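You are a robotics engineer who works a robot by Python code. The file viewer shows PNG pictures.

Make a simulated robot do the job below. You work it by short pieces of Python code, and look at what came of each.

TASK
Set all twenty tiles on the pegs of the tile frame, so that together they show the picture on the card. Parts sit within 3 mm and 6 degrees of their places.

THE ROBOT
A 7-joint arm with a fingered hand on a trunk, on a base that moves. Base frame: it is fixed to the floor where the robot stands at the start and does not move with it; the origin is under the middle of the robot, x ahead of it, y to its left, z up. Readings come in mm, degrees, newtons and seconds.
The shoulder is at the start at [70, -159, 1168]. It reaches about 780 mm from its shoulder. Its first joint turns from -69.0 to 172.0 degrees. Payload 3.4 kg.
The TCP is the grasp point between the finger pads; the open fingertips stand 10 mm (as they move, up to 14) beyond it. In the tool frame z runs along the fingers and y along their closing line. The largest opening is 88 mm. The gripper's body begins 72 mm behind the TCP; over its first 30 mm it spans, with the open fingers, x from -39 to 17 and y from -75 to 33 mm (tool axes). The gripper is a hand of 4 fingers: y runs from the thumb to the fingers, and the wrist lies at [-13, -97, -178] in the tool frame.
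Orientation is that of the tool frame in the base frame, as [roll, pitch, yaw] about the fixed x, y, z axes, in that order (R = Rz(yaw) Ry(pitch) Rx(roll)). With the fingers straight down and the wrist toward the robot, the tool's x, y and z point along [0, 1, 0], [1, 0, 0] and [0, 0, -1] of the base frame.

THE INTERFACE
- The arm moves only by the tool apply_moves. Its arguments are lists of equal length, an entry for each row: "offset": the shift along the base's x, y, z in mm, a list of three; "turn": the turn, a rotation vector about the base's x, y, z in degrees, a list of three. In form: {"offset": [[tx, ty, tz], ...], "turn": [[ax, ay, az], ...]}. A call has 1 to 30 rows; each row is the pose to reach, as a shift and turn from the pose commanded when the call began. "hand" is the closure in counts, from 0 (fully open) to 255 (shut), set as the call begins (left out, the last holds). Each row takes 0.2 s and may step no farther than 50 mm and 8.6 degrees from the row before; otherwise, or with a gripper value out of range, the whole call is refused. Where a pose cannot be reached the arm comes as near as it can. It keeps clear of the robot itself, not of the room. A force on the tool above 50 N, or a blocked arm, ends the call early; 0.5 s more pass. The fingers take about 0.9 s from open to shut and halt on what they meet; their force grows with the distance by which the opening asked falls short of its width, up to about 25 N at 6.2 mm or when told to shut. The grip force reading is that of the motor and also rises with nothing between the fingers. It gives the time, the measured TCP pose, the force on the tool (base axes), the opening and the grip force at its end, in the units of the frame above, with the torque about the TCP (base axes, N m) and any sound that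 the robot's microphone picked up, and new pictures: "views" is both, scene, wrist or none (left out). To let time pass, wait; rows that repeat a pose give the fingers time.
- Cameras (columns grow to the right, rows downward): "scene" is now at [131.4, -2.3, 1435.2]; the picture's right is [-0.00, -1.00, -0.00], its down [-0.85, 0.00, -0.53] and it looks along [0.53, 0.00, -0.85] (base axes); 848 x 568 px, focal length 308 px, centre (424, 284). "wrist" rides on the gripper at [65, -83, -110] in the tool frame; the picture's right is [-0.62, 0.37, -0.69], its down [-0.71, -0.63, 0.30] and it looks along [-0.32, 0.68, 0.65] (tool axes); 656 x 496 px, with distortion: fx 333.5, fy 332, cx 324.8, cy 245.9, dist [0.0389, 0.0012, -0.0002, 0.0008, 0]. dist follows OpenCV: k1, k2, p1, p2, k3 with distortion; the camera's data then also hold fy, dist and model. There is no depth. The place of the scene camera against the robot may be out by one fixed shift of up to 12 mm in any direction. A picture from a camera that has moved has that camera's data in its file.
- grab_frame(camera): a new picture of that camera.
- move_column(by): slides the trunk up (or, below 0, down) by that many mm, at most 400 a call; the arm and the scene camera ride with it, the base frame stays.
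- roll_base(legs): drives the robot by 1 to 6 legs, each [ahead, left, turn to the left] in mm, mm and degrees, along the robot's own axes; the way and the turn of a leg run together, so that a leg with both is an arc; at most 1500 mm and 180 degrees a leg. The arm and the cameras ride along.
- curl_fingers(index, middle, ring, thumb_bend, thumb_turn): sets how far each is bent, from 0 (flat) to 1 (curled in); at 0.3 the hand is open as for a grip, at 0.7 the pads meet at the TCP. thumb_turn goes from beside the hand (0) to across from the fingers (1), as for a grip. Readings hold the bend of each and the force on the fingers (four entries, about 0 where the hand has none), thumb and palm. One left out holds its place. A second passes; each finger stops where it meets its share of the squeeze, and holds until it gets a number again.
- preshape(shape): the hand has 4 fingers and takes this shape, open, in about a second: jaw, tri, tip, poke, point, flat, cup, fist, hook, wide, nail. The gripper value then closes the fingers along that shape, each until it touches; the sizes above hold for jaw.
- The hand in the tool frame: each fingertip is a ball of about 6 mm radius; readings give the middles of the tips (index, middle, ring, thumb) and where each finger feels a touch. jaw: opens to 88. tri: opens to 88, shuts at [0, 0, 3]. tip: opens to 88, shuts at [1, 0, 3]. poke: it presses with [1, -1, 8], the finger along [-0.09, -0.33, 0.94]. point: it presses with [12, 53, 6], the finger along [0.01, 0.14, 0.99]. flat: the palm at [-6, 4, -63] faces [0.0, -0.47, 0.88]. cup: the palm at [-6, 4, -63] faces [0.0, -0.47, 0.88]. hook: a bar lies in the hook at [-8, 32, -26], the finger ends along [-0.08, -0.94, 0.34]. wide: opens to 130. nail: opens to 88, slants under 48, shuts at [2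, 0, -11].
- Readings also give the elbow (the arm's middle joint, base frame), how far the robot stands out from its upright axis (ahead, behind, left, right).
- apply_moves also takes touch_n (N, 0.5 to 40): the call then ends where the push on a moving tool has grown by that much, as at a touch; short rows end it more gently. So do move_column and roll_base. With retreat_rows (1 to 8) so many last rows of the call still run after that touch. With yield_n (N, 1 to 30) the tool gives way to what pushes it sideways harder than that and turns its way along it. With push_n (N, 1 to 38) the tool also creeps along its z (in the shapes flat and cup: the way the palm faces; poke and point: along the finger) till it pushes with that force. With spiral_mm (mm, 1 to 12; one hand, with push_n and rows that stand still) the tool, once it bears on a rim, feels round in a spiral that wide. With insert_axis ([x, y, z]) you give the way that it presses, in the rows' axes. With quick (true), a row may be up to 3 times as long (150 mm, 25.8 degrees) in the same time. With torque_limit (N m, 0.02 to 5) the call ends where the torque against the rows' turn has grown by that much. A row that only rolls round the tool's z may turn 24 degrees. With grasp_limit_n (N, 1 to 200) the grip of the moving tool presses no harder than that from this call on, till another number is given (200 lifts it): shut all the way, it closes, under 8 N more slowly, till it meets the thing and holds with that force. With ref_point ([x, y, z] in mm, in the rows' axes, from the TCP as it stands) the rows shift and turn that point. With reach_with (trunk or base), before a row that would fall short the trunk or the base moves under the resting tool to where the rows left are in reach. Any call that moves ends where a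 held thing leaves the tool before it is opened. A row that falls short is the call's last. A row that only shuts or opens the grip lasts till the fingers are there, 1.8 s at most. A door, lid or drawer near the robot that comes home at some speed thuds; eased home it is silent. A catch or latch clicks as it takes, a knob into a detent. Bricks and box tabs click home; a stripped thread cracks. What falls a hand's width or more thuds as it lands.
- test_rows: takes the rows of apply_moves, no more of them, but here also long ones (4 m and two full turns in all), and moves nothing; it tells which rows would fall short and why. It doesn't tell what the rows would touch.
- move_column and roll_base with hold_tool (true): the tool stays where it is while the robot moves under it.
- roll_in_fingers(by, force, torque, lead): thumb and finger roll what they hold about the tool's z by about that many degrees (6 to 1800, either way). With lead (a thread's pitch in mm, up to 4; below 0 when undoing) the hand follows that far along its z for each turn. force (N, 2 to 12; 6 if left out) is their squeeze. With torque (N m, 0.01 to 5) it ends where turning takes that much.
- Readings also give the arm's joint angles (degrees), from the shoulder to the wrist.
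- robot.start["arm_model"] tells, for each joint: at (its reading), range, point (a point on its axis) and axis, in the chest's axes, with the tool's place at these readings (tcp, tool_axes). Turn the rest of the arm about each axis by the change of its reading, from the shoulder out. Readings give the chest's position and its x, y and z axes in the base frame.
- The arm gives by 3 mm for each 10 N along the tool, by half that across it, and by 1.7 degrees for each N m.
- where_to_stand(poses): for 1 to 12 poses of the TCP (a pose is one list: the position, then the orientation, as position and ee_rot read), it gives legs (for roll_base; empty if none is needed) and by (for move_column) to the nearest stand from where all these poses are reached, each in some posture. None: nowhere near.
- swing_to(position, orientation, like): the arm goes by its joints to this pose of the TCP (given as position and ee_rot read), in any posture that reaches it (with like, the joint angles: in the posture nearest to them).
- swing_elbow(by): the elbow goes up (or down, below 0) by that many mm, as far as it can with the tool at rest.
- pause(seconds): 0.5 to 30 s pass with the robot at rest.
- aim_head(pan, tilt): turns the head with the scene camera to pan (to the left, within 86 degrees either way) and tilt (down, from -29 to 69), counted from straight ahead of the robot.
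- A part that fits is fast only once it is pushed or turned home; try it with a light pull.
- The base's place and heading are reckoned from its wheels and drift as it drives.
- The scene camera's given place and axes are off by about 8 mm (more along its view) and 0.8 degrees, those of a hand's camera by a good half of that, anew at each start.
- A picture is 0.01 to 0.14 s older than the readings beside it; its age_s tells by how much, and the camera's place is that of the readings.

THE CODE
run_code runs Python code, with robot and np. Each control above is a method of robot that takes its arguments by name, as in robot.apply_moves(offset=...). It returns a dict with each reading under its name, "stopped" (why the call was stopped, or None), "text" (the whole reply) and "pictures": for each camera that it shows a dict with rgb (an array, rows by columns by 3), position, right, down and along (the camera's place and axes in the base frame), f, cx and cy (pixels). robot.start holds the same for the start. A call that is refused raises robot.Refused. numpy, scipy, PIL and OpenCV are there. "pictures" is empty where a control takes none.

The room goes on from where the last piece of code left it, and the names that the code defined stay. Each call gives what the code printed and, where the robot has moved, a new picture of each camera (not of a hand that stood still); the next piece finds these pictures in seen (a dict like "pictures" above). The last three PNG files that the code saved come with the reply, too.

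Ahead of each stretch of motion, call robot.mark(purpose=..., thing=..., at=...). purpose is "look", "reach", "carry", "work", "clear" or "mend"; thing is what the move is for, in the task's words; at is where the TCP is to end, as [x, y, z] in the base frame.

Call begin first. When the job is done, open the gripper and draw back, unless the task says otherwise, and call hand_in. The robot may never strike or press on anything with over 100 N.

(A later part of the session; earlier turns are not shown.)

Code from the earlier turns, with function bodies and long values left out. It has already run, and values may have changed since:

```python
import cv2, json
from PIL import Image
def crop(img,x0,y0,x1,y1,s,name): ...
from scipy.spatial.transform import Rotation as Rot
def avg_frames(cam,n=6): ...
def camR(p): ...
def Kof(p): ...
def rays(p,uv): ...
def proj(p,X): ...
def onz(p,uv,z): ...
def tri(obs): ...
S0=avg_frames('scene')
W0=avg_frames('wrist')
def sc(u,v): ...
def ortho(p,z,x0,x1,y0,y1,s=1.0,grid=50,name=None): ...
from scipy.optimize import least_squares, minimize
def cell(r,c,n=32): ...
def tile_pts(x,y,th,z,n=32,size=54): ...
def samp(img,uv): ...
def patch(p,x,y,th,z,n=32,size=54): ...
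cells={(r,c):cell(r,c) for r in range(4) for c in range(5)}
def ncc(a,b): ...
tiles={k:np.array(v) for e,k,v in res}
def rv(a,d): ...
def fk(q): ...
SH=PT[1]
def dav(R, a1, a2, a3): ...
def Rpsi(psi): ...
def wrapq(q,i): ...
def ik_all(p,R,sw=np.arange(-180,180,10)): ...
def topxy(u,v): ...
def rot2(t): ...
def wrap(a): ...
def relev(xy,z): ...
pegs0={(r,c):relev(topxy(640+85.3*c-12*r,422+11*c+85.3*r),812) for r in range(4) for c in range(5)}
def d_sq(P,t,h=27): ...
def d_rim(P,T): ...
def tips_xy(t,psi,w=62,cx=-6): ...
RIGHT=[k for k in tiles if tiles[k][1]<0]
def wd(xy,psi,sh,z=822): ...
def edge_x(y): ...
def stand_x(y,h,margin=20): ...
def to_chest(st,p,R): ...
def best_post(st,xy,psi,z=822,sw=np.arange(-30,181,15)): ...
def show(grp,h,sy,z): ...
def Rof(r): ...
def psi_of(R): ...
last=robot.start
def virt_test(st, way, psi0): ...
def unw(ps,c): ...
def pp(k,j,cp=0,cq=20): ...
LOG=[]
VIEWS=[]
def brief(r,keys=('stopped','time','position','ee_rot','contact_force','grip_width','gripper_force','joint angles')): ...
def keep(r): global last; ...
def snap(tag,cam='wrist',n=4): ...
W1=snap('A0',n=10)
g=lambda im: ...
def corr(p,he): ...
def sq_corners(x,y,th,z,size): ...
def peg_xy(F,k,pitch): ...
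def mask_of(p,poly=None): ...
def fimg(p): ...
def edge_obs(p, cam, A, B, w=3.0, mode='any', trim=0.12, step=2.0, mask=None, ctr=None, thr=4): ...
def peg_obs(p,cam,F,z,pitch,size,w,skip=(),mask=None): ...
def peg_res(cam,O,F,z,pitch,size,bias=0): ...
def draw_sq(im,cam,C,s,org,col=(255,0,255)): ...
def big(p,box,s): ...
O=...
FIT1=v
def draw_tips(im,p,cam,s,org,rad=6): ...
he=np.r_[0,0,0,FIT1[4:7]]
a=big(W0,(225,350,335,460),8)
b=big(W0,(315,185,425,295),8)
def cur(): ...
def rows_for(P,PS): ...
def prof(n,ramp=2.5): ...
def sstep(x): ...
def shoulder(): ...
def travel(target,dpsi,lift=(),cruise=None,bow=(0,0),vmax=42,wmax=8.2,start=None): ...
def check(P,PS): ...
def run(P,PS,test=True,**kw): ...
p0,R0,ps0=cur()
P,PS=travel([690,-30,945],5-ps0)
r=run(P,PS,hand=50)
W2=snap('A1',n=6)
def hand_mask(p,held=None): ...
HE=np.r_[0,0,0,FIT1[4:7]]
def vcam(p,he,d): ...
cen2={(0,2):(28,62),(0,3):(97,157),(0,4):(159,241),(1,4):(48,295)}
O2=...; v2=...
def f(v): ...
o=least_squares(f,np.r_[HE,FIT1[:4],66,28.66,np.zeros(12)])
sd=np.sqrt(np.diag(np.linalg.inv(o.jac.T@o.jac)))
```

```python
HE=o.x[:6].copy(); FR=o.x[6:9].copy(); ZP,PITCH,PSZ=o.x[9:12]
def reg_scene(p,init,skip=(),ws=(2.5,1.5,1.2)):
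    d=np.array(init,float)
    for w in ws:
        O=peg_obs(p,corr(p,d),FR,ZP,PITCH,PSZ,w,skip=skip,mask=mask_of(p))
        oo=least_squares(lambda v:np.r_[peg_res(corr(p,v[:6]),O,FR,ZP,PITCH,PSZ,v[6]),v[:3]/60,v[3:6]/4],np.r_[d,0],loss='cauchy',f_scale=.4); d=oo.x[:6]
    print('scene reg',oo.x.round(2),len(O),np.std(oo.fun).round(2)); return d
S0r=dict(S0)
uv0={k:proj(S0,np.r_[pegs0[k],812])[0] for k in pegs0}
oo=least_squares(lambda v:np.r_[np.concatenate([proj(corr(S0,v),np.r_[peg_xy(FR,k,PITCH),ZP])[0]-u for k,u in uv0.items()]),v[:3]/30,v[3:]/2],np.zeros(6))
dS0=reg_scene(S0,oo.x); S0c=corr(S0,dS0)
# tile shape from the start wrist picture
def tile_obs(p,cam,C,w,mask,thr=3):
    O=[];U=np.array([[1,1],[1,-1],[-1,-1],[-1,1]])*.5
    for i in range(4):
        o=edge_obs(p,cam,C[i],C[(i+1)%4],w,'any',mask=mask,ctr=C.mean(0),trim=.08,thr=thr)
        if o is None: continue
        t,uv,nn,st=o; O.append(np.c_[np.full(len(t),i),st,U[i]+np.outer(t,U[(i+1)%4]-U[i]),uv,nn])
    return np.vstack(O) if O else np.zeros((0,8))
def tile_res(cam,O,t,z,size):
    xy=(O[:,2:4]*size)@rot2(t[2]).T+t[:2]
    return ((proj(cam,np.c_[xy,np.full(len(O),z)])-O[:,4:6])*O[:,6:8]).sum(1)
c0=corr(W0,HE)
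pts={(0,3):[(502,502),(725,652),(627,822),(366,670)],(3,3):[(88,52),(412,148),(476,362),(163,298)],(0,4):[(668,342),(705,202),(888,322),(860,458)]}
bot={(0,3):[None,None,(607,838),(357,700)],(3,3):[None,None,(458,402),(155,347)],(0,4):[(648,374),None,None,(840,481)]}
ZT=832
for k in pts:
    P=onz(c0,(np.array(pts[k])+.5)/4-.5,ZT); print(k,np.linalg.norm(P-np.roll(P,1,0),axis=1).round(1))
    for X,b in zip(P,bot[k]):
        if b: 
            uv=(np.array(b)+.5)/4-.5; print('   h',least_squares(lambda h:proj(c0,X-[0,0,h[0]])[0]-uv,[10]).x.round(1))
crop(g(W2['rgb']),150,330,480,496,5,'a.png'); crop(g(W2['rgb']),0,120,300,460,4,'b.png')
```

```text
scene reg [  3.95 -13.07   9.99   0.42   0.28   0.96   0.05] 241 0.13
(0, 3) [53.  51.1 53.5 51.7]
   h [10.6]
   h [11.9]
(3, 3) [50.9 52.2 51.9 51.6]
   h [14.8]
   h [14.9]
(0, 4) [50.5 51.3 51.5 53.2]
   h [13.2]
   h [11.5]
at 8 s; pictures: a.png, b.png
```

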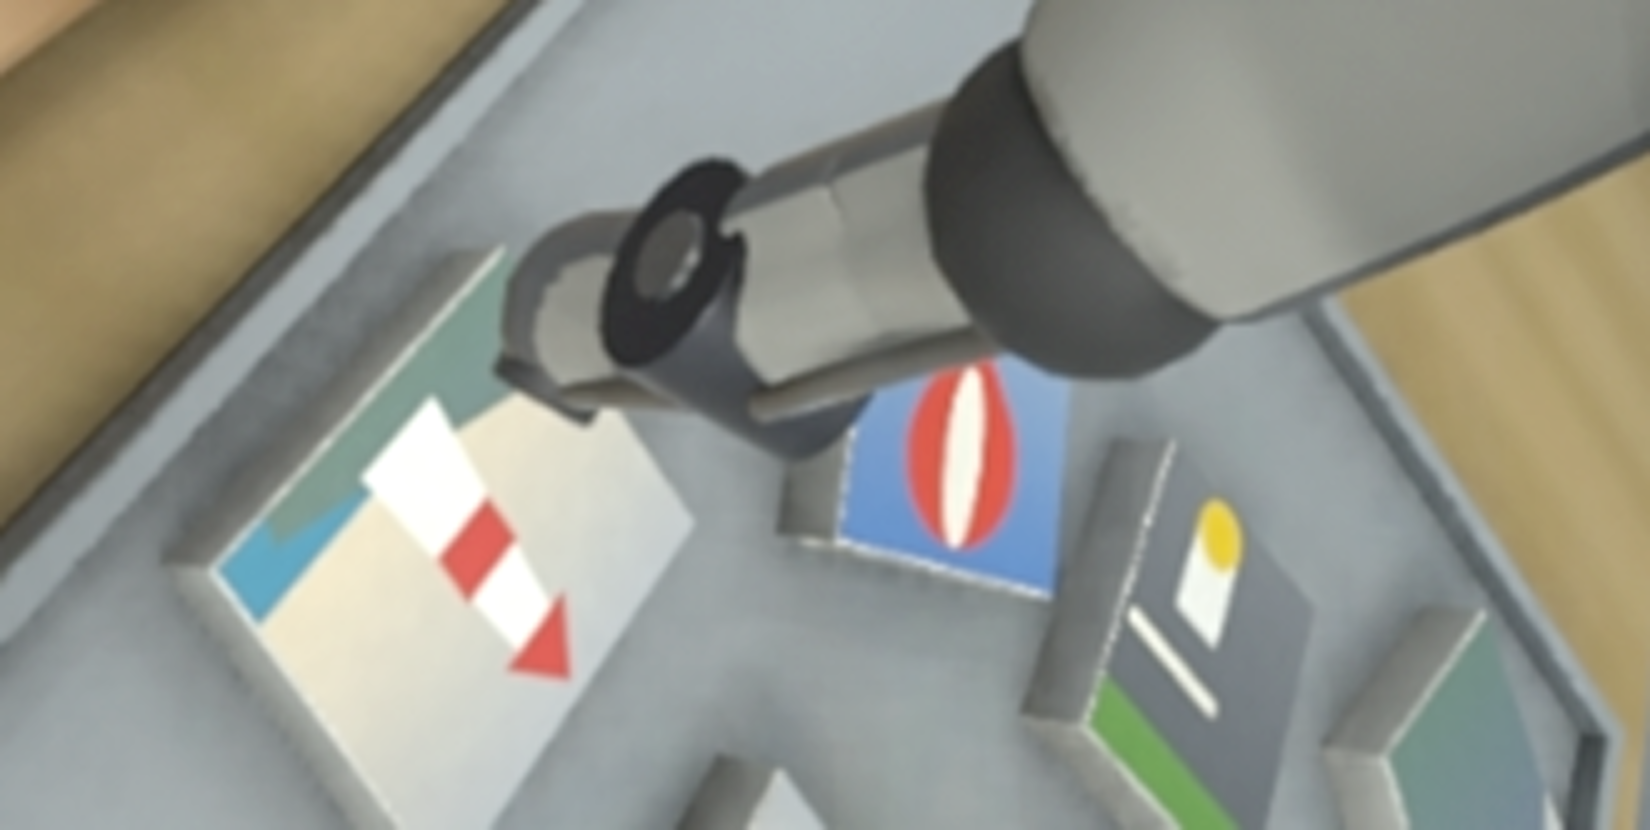

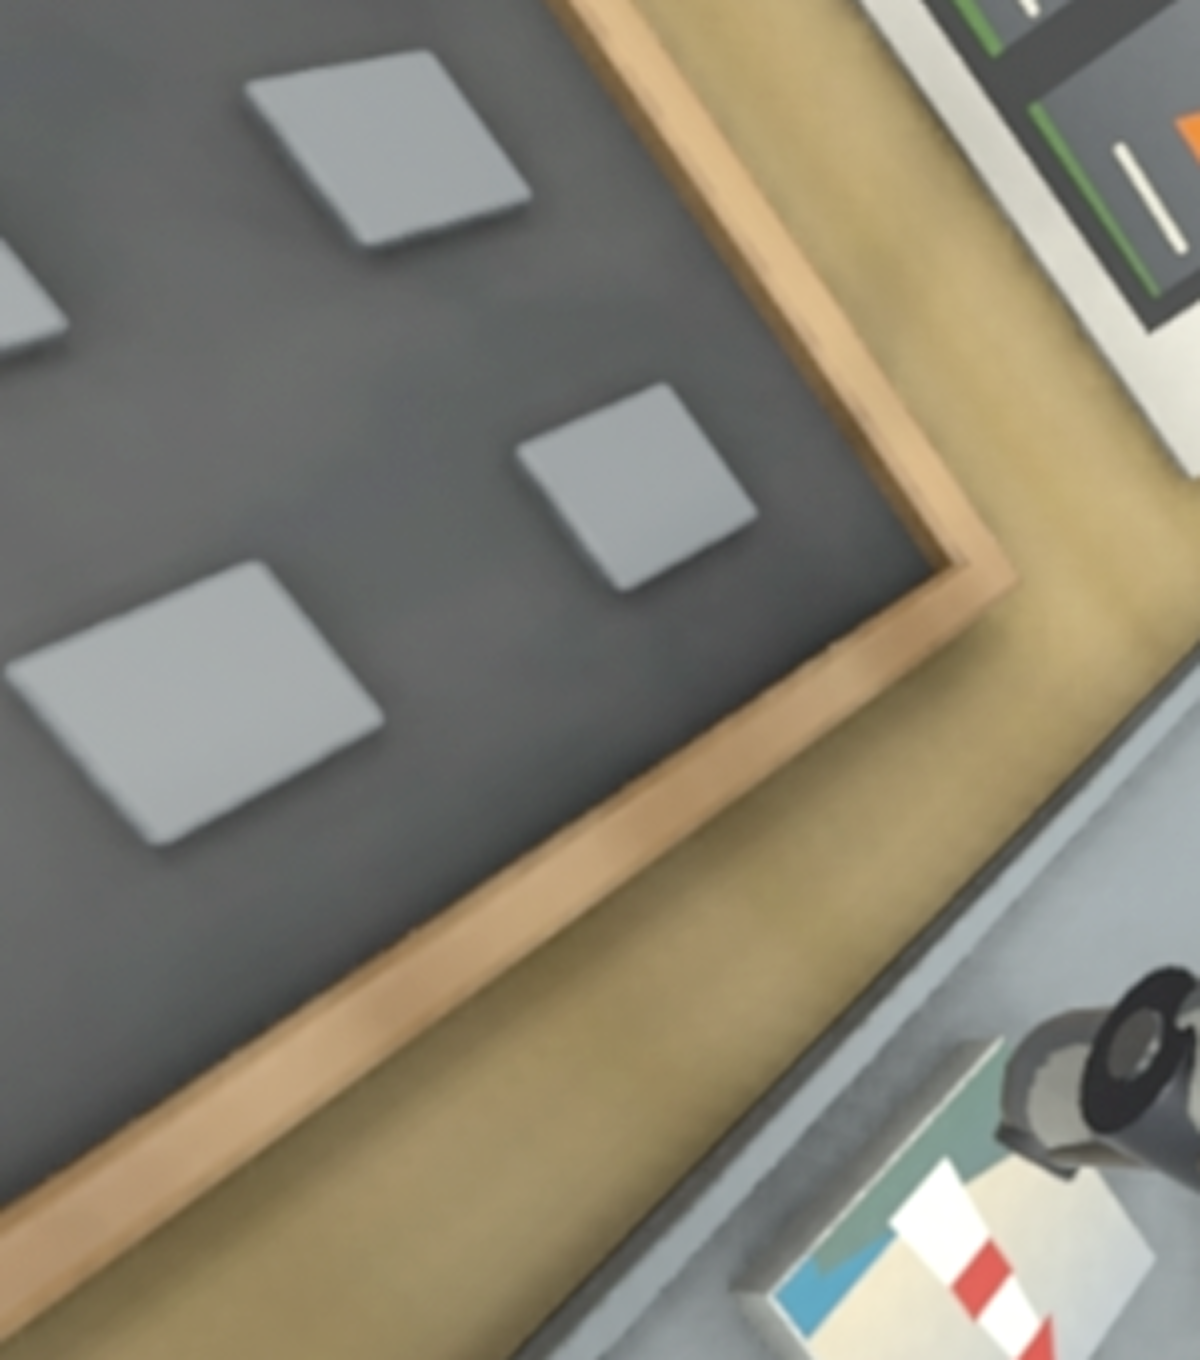

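```python
def refit_scene(z,size):
    out={}
    for k,t in T0.items():
        uv=proj(S0,np.r_[t[:2],825]); xy=onz(S0c,uv,z)[0,:2]; x0=np.r_[xy,t[2]-1]
        o=minimize(lambda v:ncc(patch(S0c,v[0],v[1],v[2],z,32,size),cells[k]),x0,method='Nelder-Mead',options=dict(initial_simplex=x0+np.r_[np.zeros((1,3)),np.diag([1,1,2])],xatol=.1,fatol=.05)); out[k]=o.x
    return out
T0={k:v.copy() for k,v in tiles.items()}
c2=corr(W2,HE)
cr=lambda u,v:(150+(u+.5)/5-.5,330+(v+.5)/5-.5)
for nm,w,s in [('lh SW',cr(211,572),sc(168,478)),('lh NW',cr(503,247),sc(174,368)),('lh NE',cr(695,522),sc(324,377)),('lamp SW',cr(1087,723),sc(552,332)),('lamp NW',cr(1175,440),sc(540,228)),('lamp NE',cr(1315,605),sc(675,224)),('ball S',cr(838,542),sc(387,355)),('ball E',cr(1052,598),sc(507,308)),('rim out',cr(1612,730),sc(968,145))]:
    X,e=tri([(c2,w),(S0c,s)]); print(nm,X.round(1),e)
for z in(820,825,830):
    P=onz(c2,[cr(211,572),cr(503,247),cr(695,522)],z); print(z,np.linalg.norm(np.diff(P,axis=0),axis=1))
tiles=refit_scene(825,53.5)
for k in tiles: print(k,tiles[k].round(1))
```

```text
lh SW [644.1 -73.8 823.2] [array([0.1, 0. ]), array([-0.,  0.])]
lh NW [695.  -79.5 826.1] [array([-1., -0.]), array([ 0.2, -0.2])]
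lh NE [ 689.  -134.2  824.5] [array([ 1.1, -0.1]), array([-0.2,  0.3])]
lamp SW [ 710.9 -223.5  825.4] [array([-1.1,  0.4]), array([ 0.2, -0.4])]
lamp NW [ 766.1 -227.4  823.2] [array([ 0.3, -0.1]), array([-0. ,  0.1])]
lamp NE [ 766.7 -280.6  823.1] [array([ 0.5, -0.2]), array([-0.1,  0.2])]
ball S [ 702.1 -160.2  823.2] [array([-0.7,  0.2]), array([ 0.1, -0.2])]
ball E [ 722.9 -207.9  824.7] [array([-0.,  0.]), array([ 0., -0.])]
rim out [ 817.4 -412.6  814.2] [array([ 0.5, -0.3]), array([-0.1,  0.3])]
820 [53.86793054 54.14645565]
825 [52.72230275 52.99490437]
830 [51.57667496 51.8433531 ]
(0, 1) [ 737.4 -173.3 -156.6]
(3, 0) [ 738.5 -252.7   -1.7]
(1, 1) [ 764.  -346.2 -120.5]
(1, 0) [ 674.  -352.1   20.2]
(0, 4) [ 659.7 -266.4  119.5]
(1, 3) [ 643.3 -191.1   -8. ]
(1, 2) [ 666.3 -103.6  -99.1]
(3, 1) [550.  -82.  -94.3]
(3, 3) [ 566.5 -207.7   56.4]
(0, 3) [ 532.3 -304.9   16.8]
(0, 0) [935.4 707.9  46.2]
(2, 4) [916.8 617.9  13.4]
(2, 2) [956.6 519.1  79.9]
(1, 4) [878.4 502.9  32.7]
(0, 2) [836.4 697.9 163. ]
(2, 0) [791.  610.4 -70.5]
(3, 4) [ 781.1  529.1 -169.7]
(2, 3) [712.1 726.  130.4]
(3, 2) [709.5 637.4 -34.2]
(2, 1) [695.  486.7 -59.9]
at 8 s; pictures: none, as the robot has not moved
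```

```python
ZT=824.; TSZ=53.3; CX=-5.
def tcp_for(t,psi,z,cx=None,cy=0.):
    cx=CX if cx is None else cx
    return np.r_[np.array(t[:2])-Rpsi(psi)[:2,:2]@[cx,cy],z]
k=(0,1); psi=float(wrap(tiles[k][2]+90)); p0,R0,ps0=cur()
P,PS=travel(tcp_for(tiles[k],psi,ZT+34),psi-ps0)
r=run(P,PS,hand=62); print(r['fingertips'],r['bend'])
W3=snap('A2',n=6)
def overlay(p,cam,box=(0,0,656,496),s=2,name='a.png',ks=None,extra=()):
    im=big(p,box,s)
    for k in (tiles if ks is None else ks): draw_sq(im,cam,sq_corners(*tiles[k],ZT,TSZ),s,box[:2])
    for C in extra: draw_sq(im,cam,C,s,box[:2],(0,255,255))
    Image.fromarray(im).save(name)
overlay(W3,corr(W3,HE),ks=RIGHT)
```

```text
stopped None | time 10.9 | position [742.7, -171.5, 860.4] | ee_rot [179.8, 0.4, 23.5] | contact_force [-0.4, -0.2, -0.1] | grip_width 65.0 | gripper_force 0.1 | joint angles [114.2, 32.4, -49.0, 86.0, -9.2, -17.7, 83.1]
[[4.8, 39.2, 3.3], [-9.4, 38.6, 3.0], [-23.1, 39.6, 0.8], [0.5, -40.0, 1.9]] [0.4, 0.4, 0.4, 0.41, 0.99]
at 11 s; pictures: scene, wrist, a.png
```

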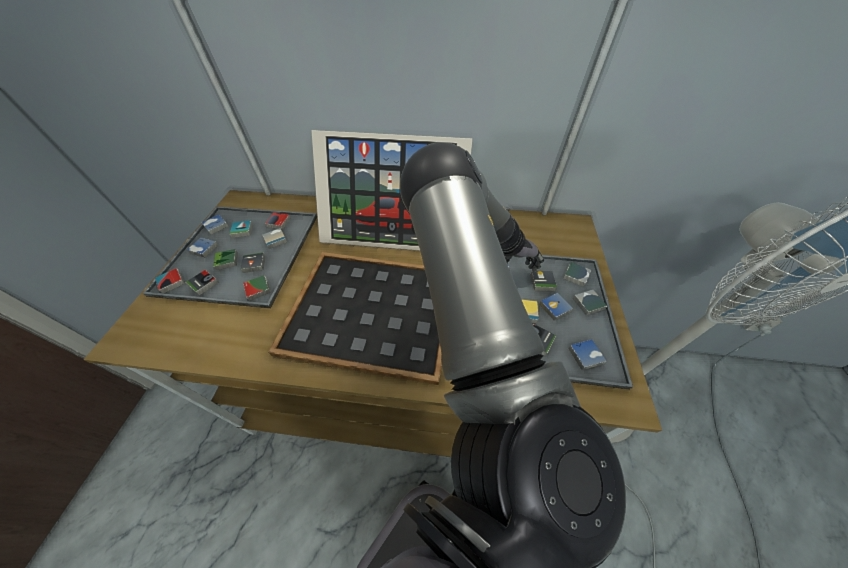

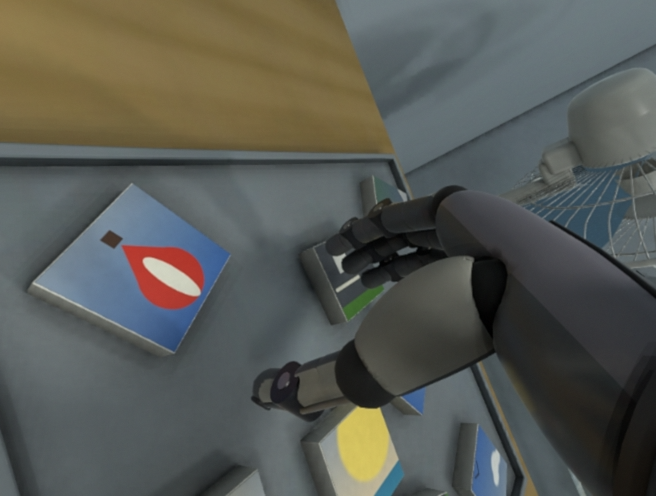

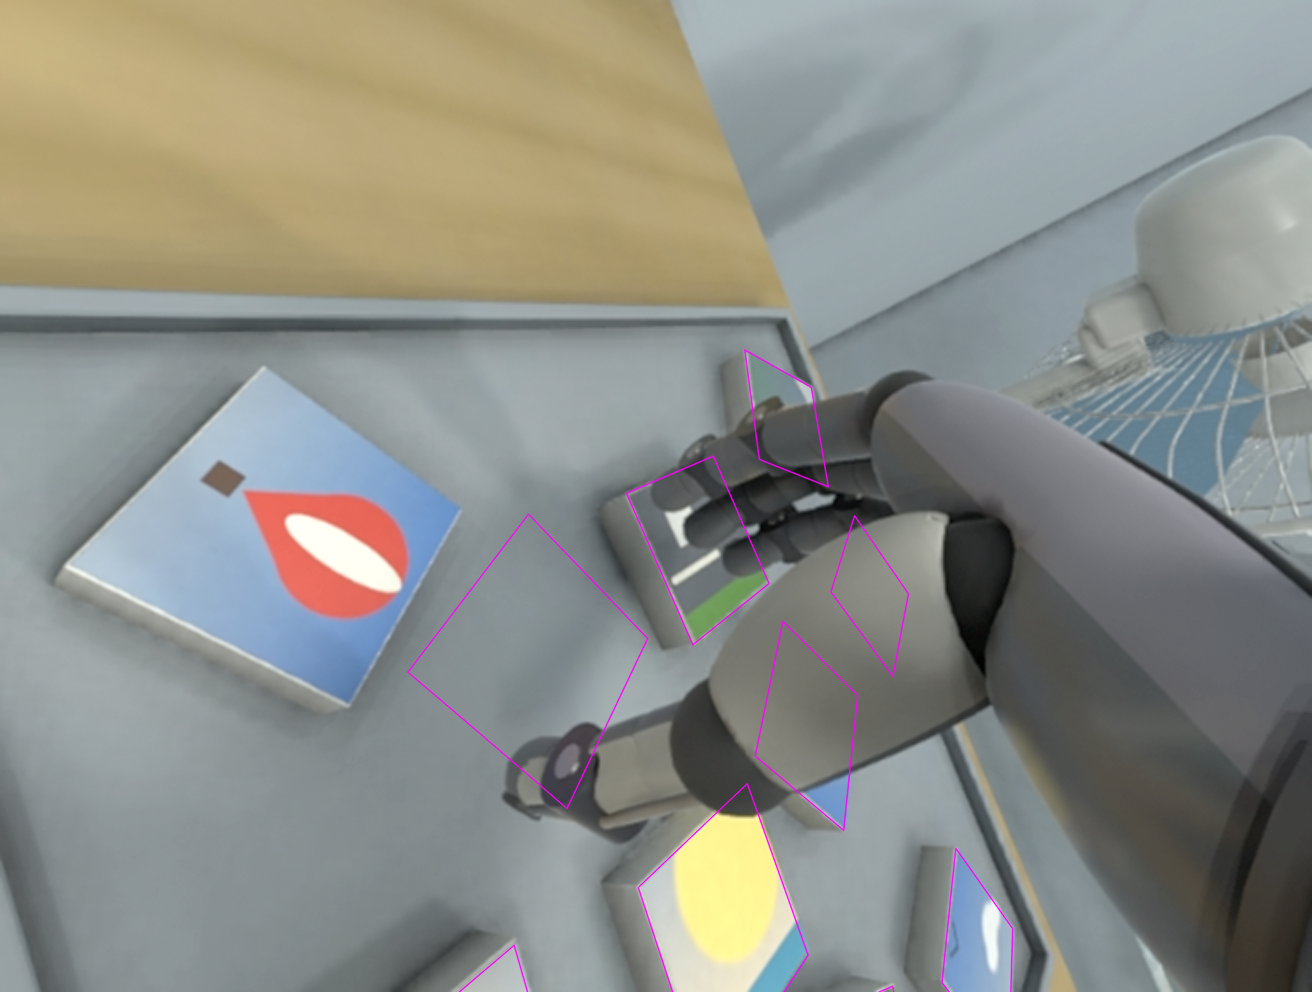

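```python
print(LOG[-1]['text'])
c3=corr(W3,HE)
P=onz(c3,(np.array([(264,367),(462,511),(348,706),(66,567)])+.5)/2-.5,ZT); print(P.round(1),np.linalg.norm(P-np.roll(P,1,0),axis=1).round(1))
def fit_tile(p,cam,t,z=None,size=None,ws=(5,3,2,1.5),mask=None,free=False):
    z=ZT if z is None else z; size=TSZ if size is None else size; v=np.r_[t,size]
    mask=hand_mask(p) if mask is None else mask
    for w in ws:
        O=tile_obs(p,cam,sq_corners(*v[:3],z,v[3]),w,mask)
        if len(O)<8: return None,O,9
        o=least_squares(lambda u:np.r_[tile_res(cam,O,u[:3],z,u[3]),(u[3]-size)*(0.01 if free else 30),(u[:3]-t)*0.05],v,loss='cauchy',f_scale=max(.5,w/4)); v=o.x
    return v,O,np.median(np.abs(o.fun[:-4]))
d=P[3]-P[0]+P[2]-P[1]
t=np.r_[P.mean(0)[:2],np.degrees(np.arctan2(*(P[1]-P[0]+P[2]-P[3])[1::-1]))]
v,O,e=fit_tile(W3,c3,t,free=True); print(t.round(1),v.round(2),len(O),e)
Wc=avg_frames('wrist',2); print('change since',np.abs(Wc['rgb'].astype(int)-W3['rgb'])[180:360,20:240].mean())
Sx=snap('A2','scene',2); crop(g(Sx['rgb']),500,230,660,400,6,'b.png')
tiles[(0,1)]=v[:3].copy(); overlay(W3,c3,(0,150,300,400),4,ks=[(0,1)])
```

```text
time: 10.9
position: [742.7, -171.5, 860.4]
ee_rot: [179.8, 0.4, 23.5]
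contact_force: [-0.4, -0.2, -0.1]
wrist_torque: [0.0, 0.02, -0.03]
grip_width: 65.0
gripper_force: 0.1
shape: jaw
bend: [0.4, 0.4, 0.4, 0.41, 0.99]
finger forces: [0.0, 0.1, 0.0, 0.1, 0.1, 0.0]
fingertips: [[4.8, 39.2, 3.3], [-9.4, 38.6, 3.0], [-23.1, 39.6, 0.8], [0.5, -40.0, 1.9]]
joint angles: [114.2, 32.4, -49.0, 86.0, -9.2, -17.7, 83.1]
elbow: [518.9, 30.8, 1245.6]
joints allow a turn about the tool's z of: [70.0, -150.0]
trunk travel left (down, up): [-791.0, 49.0]
robot x, y, heading: [83.4, 0.3, 53.4]
stands out: [381.0, 258.0, 262.0, 681.0]
chest position: [88.0, -1.7, 1169.1]
chest axes: [[0.5933, 0.805, -0.0004], [-0.805, 0.5933, 0.0019], [0.0017, -0.0008, 1.0]]
head pan, tilt: [-51.9, 51.9]
[[ 824.3 -139.1  824. ]
 [ 779.8 -168.3  824. ]
 [ 751.3 -124.4  824. ]
 [ 795.   -95.2  824. ]] [52.8 53.3 52.4 52.6]
[ 787.6 -131.7 -146.5] [ 787.8  -131.69 -146.47   53.35] 213 0.179635499947705
change since 6.023190235690236
at 11 s; pictures: b.png, a.png
```

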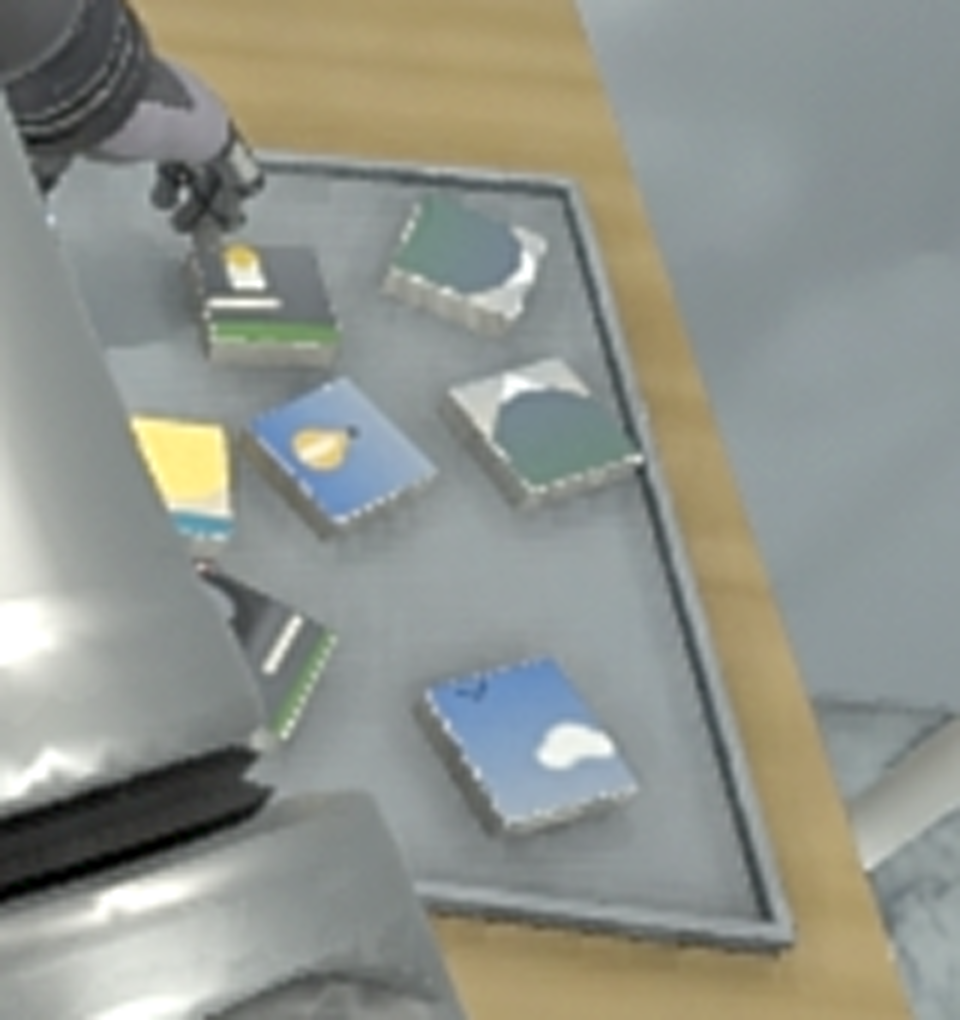

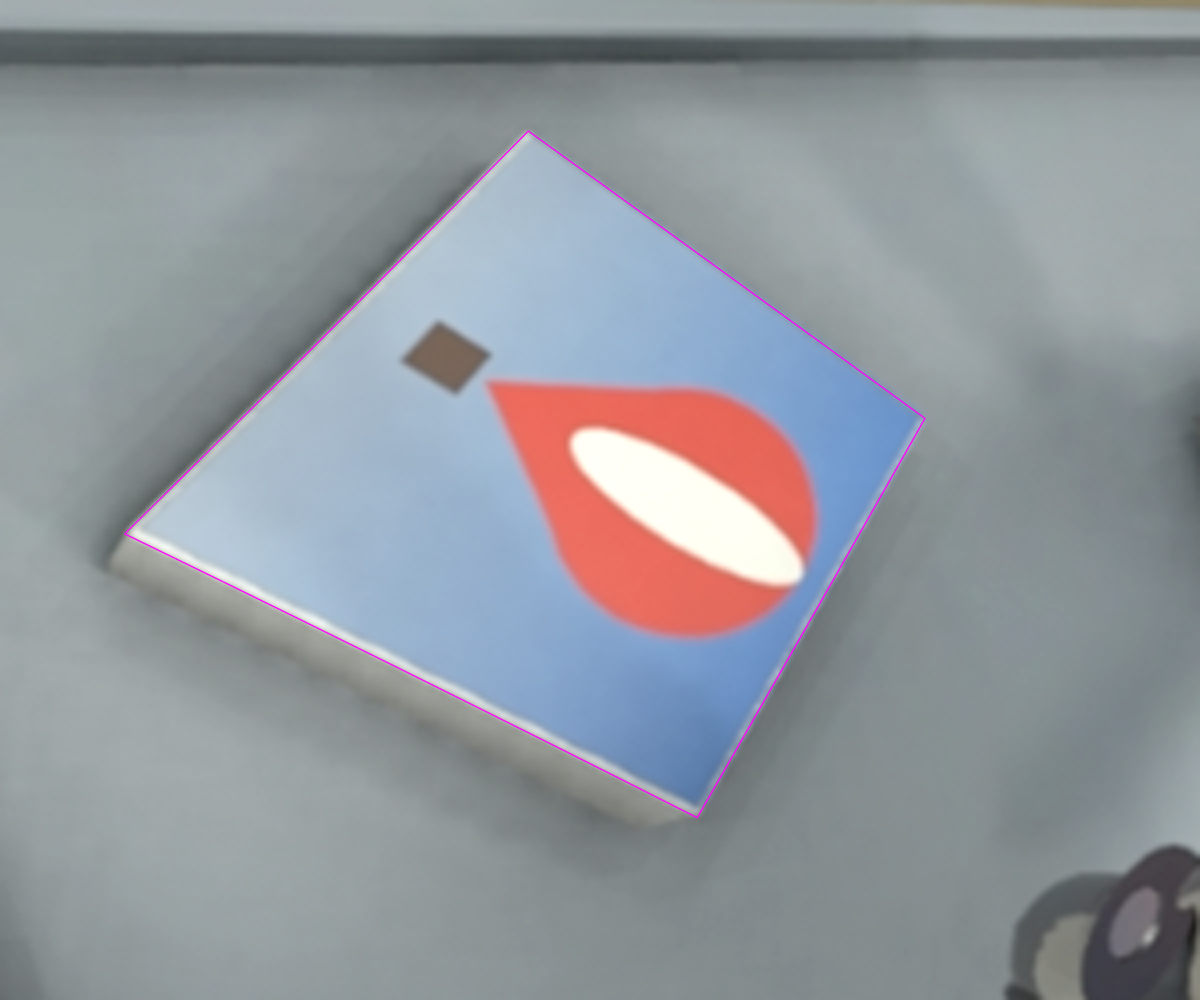

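```python
Wc=snap('A2b',n=3); v,O,e=fit_tile(Wc,corr(Wc,HE),tiles[k],free=True); print(v.round(2),e); VIEWS.pop()
assert np.abs(v[:2]-tiles[k][:2]).max()<0.5
psi=float(wrap(tiles[k][2]+90)); p0,R0,ps0=cur()
robot.mark(purpose='reach',thing='tile with the red balloon',at=tcp_for(tiles[k],psi,ZT).round().tolist())
P,PS=travel(tcp_for(tiles[k],psi,ZT+22),psi-ps0,vmax=25)
r=run(P,PS); print(r['fingertips'],r['bend'])
W4=snap('A3',n=6)
v,O,e=fit_tile(W4,corr(W4,HE),tiles[k],free=True); print(v.round(2),e)
overlay(W4,corr(W4,HE),ks=RIGHT)
```

```text
[ 787.8  -131.69 -146.47   53.34] 0.1734513025335716
stopped None | time 12.6 | position [791.8, -128.9, 845.7] | ee_rot [-180.0, -0.1, 33.5] | contact_force [-0.6, -0.2, -0.9] | grip_width 65.4 | gripper_force 0.1 | joint angles [109.5, 35.0, -41.7, 74.0, -15.2, -19.5, 82.2]
[[4.8, 39.2, 3.3], [-9.4, 38.6, 3.0], [-23.1, 39.6, 0.8], [0.5, -40.0, 1.9]] [0.4, 0.4, 0.4, 0.41, 0.99]
[ 788.95 -130.   -146.23   53.13] 0.07480701324862307
at 13 s; pictures: scene, wrist, a.png
```

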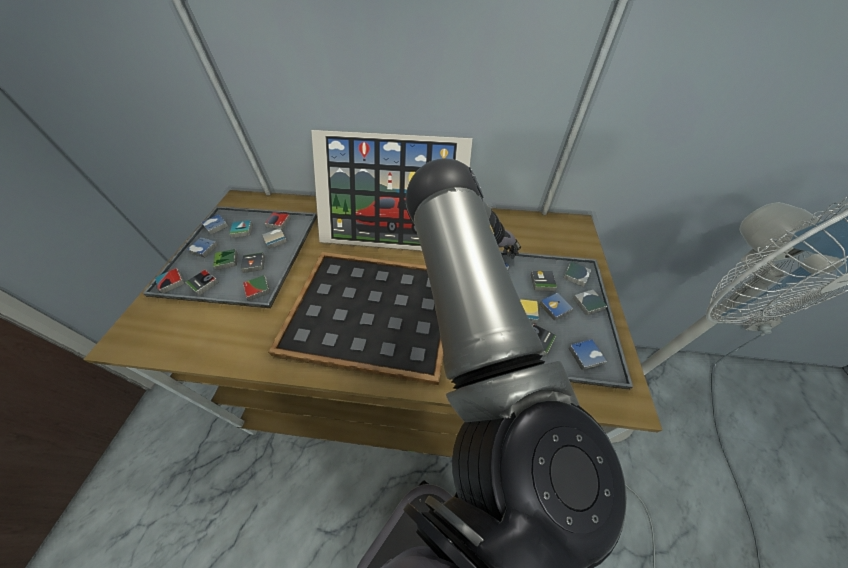

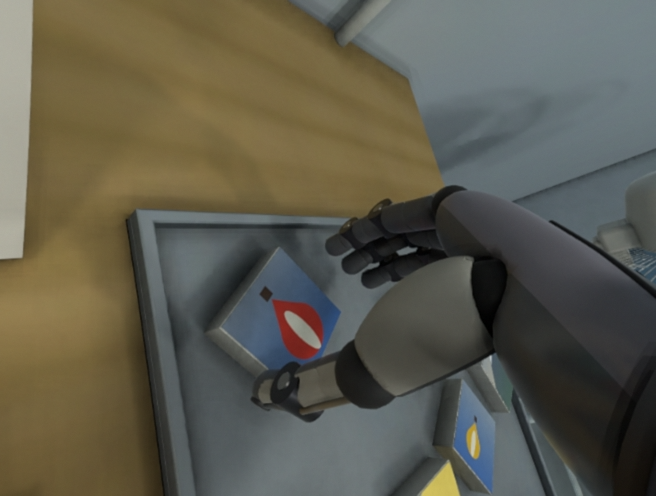

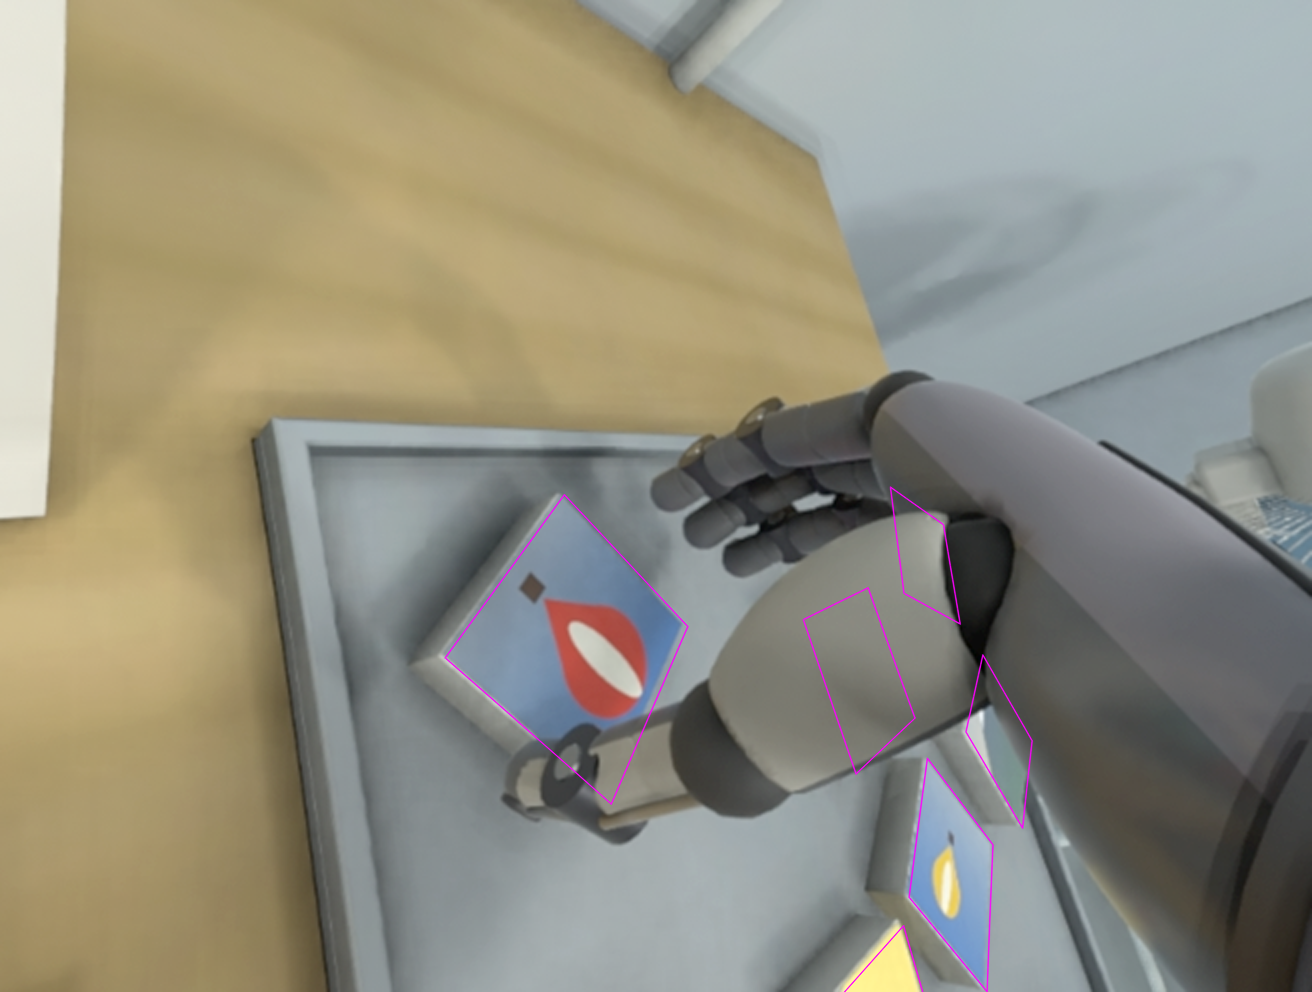

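```python
def collect(p,ks,he=None,emax=0.45,nmin=20):
    cam=corr(p,HE if he is None else he); m=hand_mask(p); out={}
    for k in ks:
        v,O,e=fit_tile(p,cam,tiles[k],mask=m,ws=(4,2.5,1.5),free=False)
        if v is None: continue
        ne=[(O[:,0]==i).sum() for i in range(4)]
        if e<emax and len(O)>=nmin and sum(n>=4 for n in ne)>=2 and np.abs(v[:2]-tiles[k][:2]).max()<5: out[k]=O
        print(p['tag'],k,(v[:3]-tiles[k]).round(1),ne,round(e,2),k in out)
    p['tileO']=out
collect(W2,[(1,2),(3,0),(1,1),(1,3)]); collect(W3,RIGHT); collect(W4,RIGHT); W1['tileO']={}
def BA(views,sp=0.4,sr=0.1,verbose=True,frame=True):
    ks=sorted({k for p in views for k in p.get('tileO',{})}); nv=len(views)
    x0=np.r_[HE,FR,ZP,PITCH,PSZ,ZT,TSZ,np.zeros(6*nv),np.concatenate([tiles[k] for k in ks]) if ks else []]
    def f(v):
        he=v[:6];F=v[6:9];z,pit,sz,zt,ts=v[9:14]; R=[he[:3]/3,he[3:]/0.35,(v[6:14]-x0[6:14])/30]
        for i,p in enumerate(views):
            d=v[14+6*i:20+6*i]; cam=vcam(p,he,d); R+=[d[:3]/sp,d[3:]/sr]
            def rob(r): return np.sign(r)*np.sqrt(np.log1p((r/0.5)**2))*0.5
            if len(p.get('pegO',[])): R.append(rob(peg_res(cam,p['pegO'],F,z,pit,sz))/0.6)
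            for k,O in p.get('tileO',{}).items():
                j=14+6*nv+3*ks.index(k); R.append(rob(tile_res(cam,O,v[j:j+3],zt,ts))/1.5)
        return np.concatenate(R)
    o=least_squares(f,x0,x_scale='jac'); sd=np.sqrt(np.diag(np.linalg.pinv(o.jac.T@o.jac))); v=o.x
    if verbose:
        print('HE',v[:6].round(2),sd[:6].round(2)); print('F,ZP,pitch,psz,ZT,TSZ',v[6:14].round(2),sd[6:14].round(2))
        for i,p in enumerate(views): print(p['tag'],v[14+6*i:20+6*i].round(2))
    return v,{k:v[14+6*nv+3*i:17+6*nv+3*i] for i,k in enumerate(ks)}
v,tt=BA([W1,W2,W3,W4]); print(tt)
for p in(W1,W2,W3,W4): print((p['Rt'].T@(p['position']-p['tcp'])).round(2))
```

```text
A1 (1, 2) [-0.   0.5  0.2] [np.int64(31), np.int64(21), np.int64(28), np.int64(8)] 0.08 True
A1 (3, 0) [0.3 0.8 1.2] [np.int64(15), np.int64(18), np.int64(9), np.int64(24)] 0.49 False
A1 (1, 1) [-1.2 -1.  -0.2] [np.int64(0), np.int64(3), np.int64(11), np.int64(16)] 0.09 True
A2 (0, 1) [0. 0. 0.] [np.int64(48), np.int64(54), np.int64(59), np.int64(51)] 0.18 True
A2 (3, 0) [ 0.  -1.4  1.8] [np.int64(0), np.int64(0), np.int64(0), np.int64(30)] 0.05 False
A2 (1, 1) [0.6 0.7 0.8] [np.int64(0), np.int64(0), np.int64(11), np.int64(14)] 0.14 True
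A2 (0, 4) [-1.1 -0.2 -0.7] [np.int64(12), np.int64(0), np.int64(0), np.int64(10)] 0.06 True
A2 (1, 3) [ 0.6 -0.4  0.8] [np.int64(21), np.int64(31), np.int64(8), np.int64(21)] 0.1 True
A2 (1, 2) [ 0.9 -1.1  0.7] [np.int64(7), np.int64(0), np.int64(0), np.int64(13)] 0.04 True
A2 (0, 3) [ 1.5 -0.6 -0.1] [np.int64(28), np.int64(19), np.int64(13), np.int64(0)] 0.18 True
A3 (0, 1) [1.1 1.7 0.2] [np.int64(10), np.int64(15), np.int64(42), np.int64(38)] 0.08 True
A3 (1, 0) [1.8 2.  5.2] [np.int64(0), np.int64(0), np.int64(10), np.int64(21)] 0.29 True
A3 (0, 4) [ 1.6  2.  -0.5] [np.int64(25), np.int64(29), np.int64(23), np.int64(31)] 0.11 True
A3 (1, 3) [2.7 0.7 1.1] [np.int64(18), np.int64(14), np.int64(0), np.int64(0)] 0.08 True
HE [-0.82  0.49 -1.43 -0.11 -0.17  0.  ] [2.13 1.09 2.01 0.18 0.1  0.16]
F,ZP,pitch,psz,ZT,TSZ [640.12 183.41  -8.42 821.77  66.96  29.   821.51  54.35] [1.49 1.59 0.25 4.07 0.71 0.31 3.1  0.27]
A0 [ 0.06  0.11 -0.05 -0.08 -0.07  0.07]
A1 [-0.17 -0.09  0.03 -0.04  0.   -0.04]
A2 [ 0.26  0.21 -0.24  0.02 -0.11  0.03]
A3 [-0.15 -0.23  0.26  0.03 -0.03 -0.06]
{(0, 1): array([ 788.70268573, -132.19353267, -146.44337055]), (0, 3): array([ 531.42063019, -307.20544484,   16.46093348]), (0, 4): array([ 658.45360861, -268.41007063,  119.06336337]), (1, 0): array([ 673.48020468, -355.50826202,   25.1235246 ]), (1, 1): array([ 764.25931813, -350.22945225, -118.26725876]), (1, 2): array([ 666.40375818, -104.2451086 ,  -99.04759222]), (1, 3): array([ 642.86455589, -192.71300607,   -7.1018471 ])}
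[  64.13  -83.39 -109.29]
[  63.42  -82.31 -110.09]
[  64.37  -81.44 -109.14]
[  63.87  -82.09 -108.49]
at 13 s; pictures: none, as the robot has not moved
```

```python
def adopt(v,tt):
    global HE,FR,ZP,PITCH,PSZ,ZT,TSZ
    HE=v[:6].copy();FR=v[6:9].copy();ZP,PITCH,PSZ,ZT,TSZ=v[9:14]
adopt(v,tt); tiles[(0,1)]=tt[(0,1)].copy()
psi=float(wrap(tiles[k][2]+90)); T=tcp_for(tiles[k],psi,0); print(T,psi)
zs=[840,832,825,822]+list(np.arange(821,811,-1.))
r=run([[T[0],T[1],z] for z in zs],[psi]*len(zs),touch_n=2.5); print(r['text'])
W5=snap('A4',n=6)
v5,O,e=fit_tile(W5,corr(W5,HE),tiles[k],free=True); print(v5.round(2),e)
overlay(W5,corr(W5,HE),(200,170,480,450),4,ks=[k])
```

```text
[ 792.86938521 -129.42972815    0.        ] -56.44337054712108
stopped stopped in row 13: the force on the tool changed by as much as was asked; the commanded pose now lies on the row's line, as far along as the tool got | time 15.9 | position [792.7, -129.0, 816.6] | ee_rot [179.9, -0.1, 33.5] | contact_force [-0.4, -0.3, 0.6] | grip_width 65.4 | gripper_force 0.0 | joint angles [103.1, 36.1, -38.7, 70.0, -14.0, -18.8, 83.6]
time: 15.9
position: [792.7, -129.0, 816.6]
ee_rot: [179.9, -0.1, 33.5]
contact_force: [-0.4, -0.3, 0.6]
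wrist_torque: [-0.03, -0.04, 0.01]
grip_width: 65.4
gripper_force: 0.0
shape: jaw
bend: [0.4, 0.4, 0.4, 0.41, 0.99]
finger forces: [0.0, 0.7, 0.0, 0.0, 0.0, 0.0]
fingertips: [[4.8, 39.2, 3.3], [-9.4, 38.6, 3.0], [-23.1, 39.6, 0.8], [0.5, -40.0, 1.9]]
touch: [-, [-8.0, 39.6, 9.8], -, -]
joint angles: [103.1, 36.1, -38.7, 70.0, -14.0, -18.8, 83.6]
elbow: [525.6, 25.9, 1194.3]
joints allow a turn about the tool's z of: [40.0, -60.0]
trunk travel left (down, up): [-791.0, 49.0]
robot x, y, heading: [83.4, 0.3, 53.4]
stands out: [432.0, 258.0, 262.0, 701.0]
chest position: [87.9, -1.6, 1168.7]
chest axes: [[0.5933, 0.805, -0.0004], [-0.805, 0.5933, 0.0018], [0.0017, -0.0008, 1.0]]
head pan, tilt: [-51.9, 51.9]
stopped in row 13: the force on the tool changed by as much as was asked; the commanded pose now lies on the row's line, as far along as the tool got
[ 788.55 -132.15 -146.23   54.6 ] 0.03565863784182151
at 16 s; pictures: scene, wrist, a.png
```

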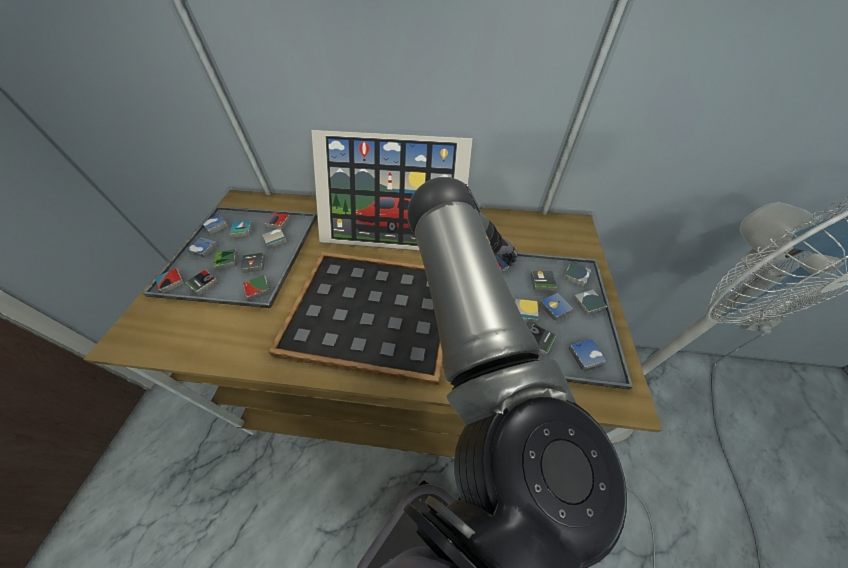

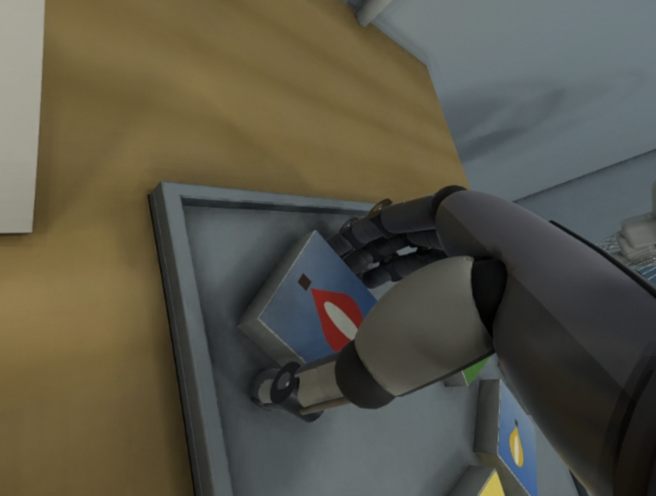

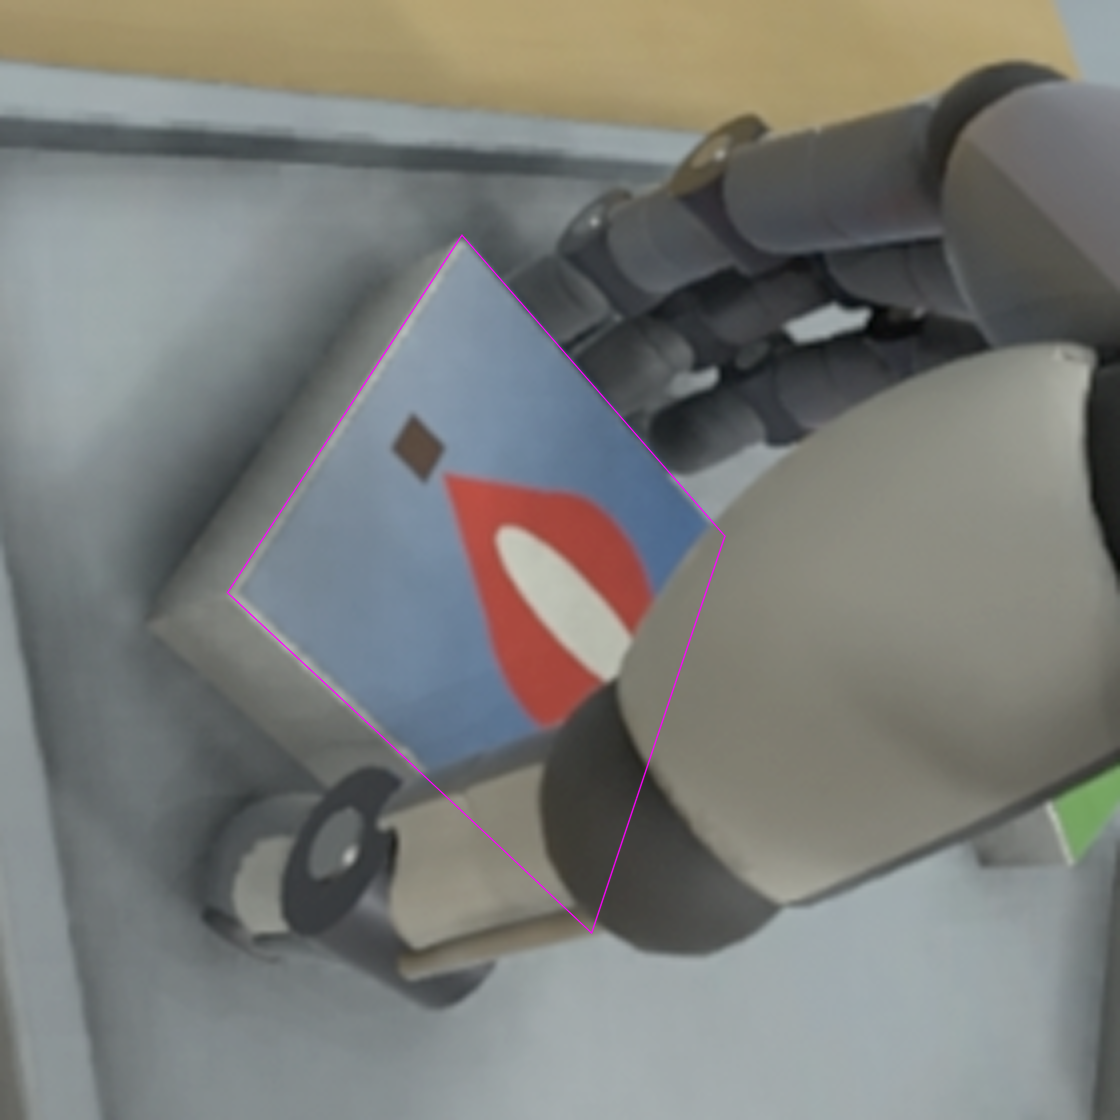

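```python
c5=corr(W5,HE); C=sq_corners(*v5[:3],ZT,v5[3]); uvb=(np.array([148,622])+.5)/4-.5+[200,170]
i=np.argmin(np.linalg.norm(proj(c5,C)-uvb,axis=1)); oo=least_squares(lambda h:proj(c5,C[i]-[0,0,h[0]])[0]-uvb,[10]); print('height',oo.x,oo.fun)
r=run([[T[0],T[1],820.]],[psi])
def grip(f=8):
    r=keep(robot.apply_moves(offset=[[0,0,0]],turn=[[0,0,0]],hand=255,grasp_limit_n=f)); brief(r); print('  tips',r['fingertips'],'forces',r['finger forces'],'touch',r.get('touch')); return r
r=grip(8); print(r['bend'])
W6=snap('A5',n=6)
v6,O,e=fit_tile(W6,corr(W6,HE),tiles[k],free=True); print(v6.round(2),e)
im=big(W6,(200,170,480,450),4); draw_sq(im,corr(W6,HE),sq_corners(*v6[:3],ZT,v6[3]),4,(200,170)); draw_tips(im,W6,corr(W6,HE),4,(200,170)); Image.fromarray(im).save('a.png')
```

```text
height [13.59592389] [-0.21299893 -0.71559203]
stopped None | time 16.8 | position [791.9, -128.8, 818.7] | ee_rot [-179.7, 0.3, 33.5] | contact_force [-0.2, -0.6, 0.0] | grip_width 65.2 | gripper_force 0.0 | joint angles [103.7, 36.6, -38.5, 69.7, -14.2, -19.7, 82.8]
stopped None | time 18.0 | position [792.4, -128.8, 819.2] | ee_rot [-179.7, 0.2, 33.5] | contact_force [0.5, 0.4, 0.4] | grip_width 50.1 | gripper_force 8.2 | joint angles [103.8, 36.7, -38.5, 69.6, -14.2, -19.8, 82.8]
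  tips [[3.8, 30.3, 3.2], [-9.8, 31.2, 3.3], [-23.3, 29.8, -0.7], [1.1, -31.5, 3.0]] forces [3.9, 1.7, 1.2, 0.0, 7.0, 0.1] touch [[4.4, 26.0, 3.1], [-9.3, 26.5, 3.1], [-23.1, 26.0, -0.2], [1.1, -27.3, 2.5]]
[0.48, 0.48, 0.48, 0.47, 0.99]
[ 789.69 -132.94 -147.26   54.32] 0.03341946621069929
at 18 s; pictures: scene, wrist, a.png
```

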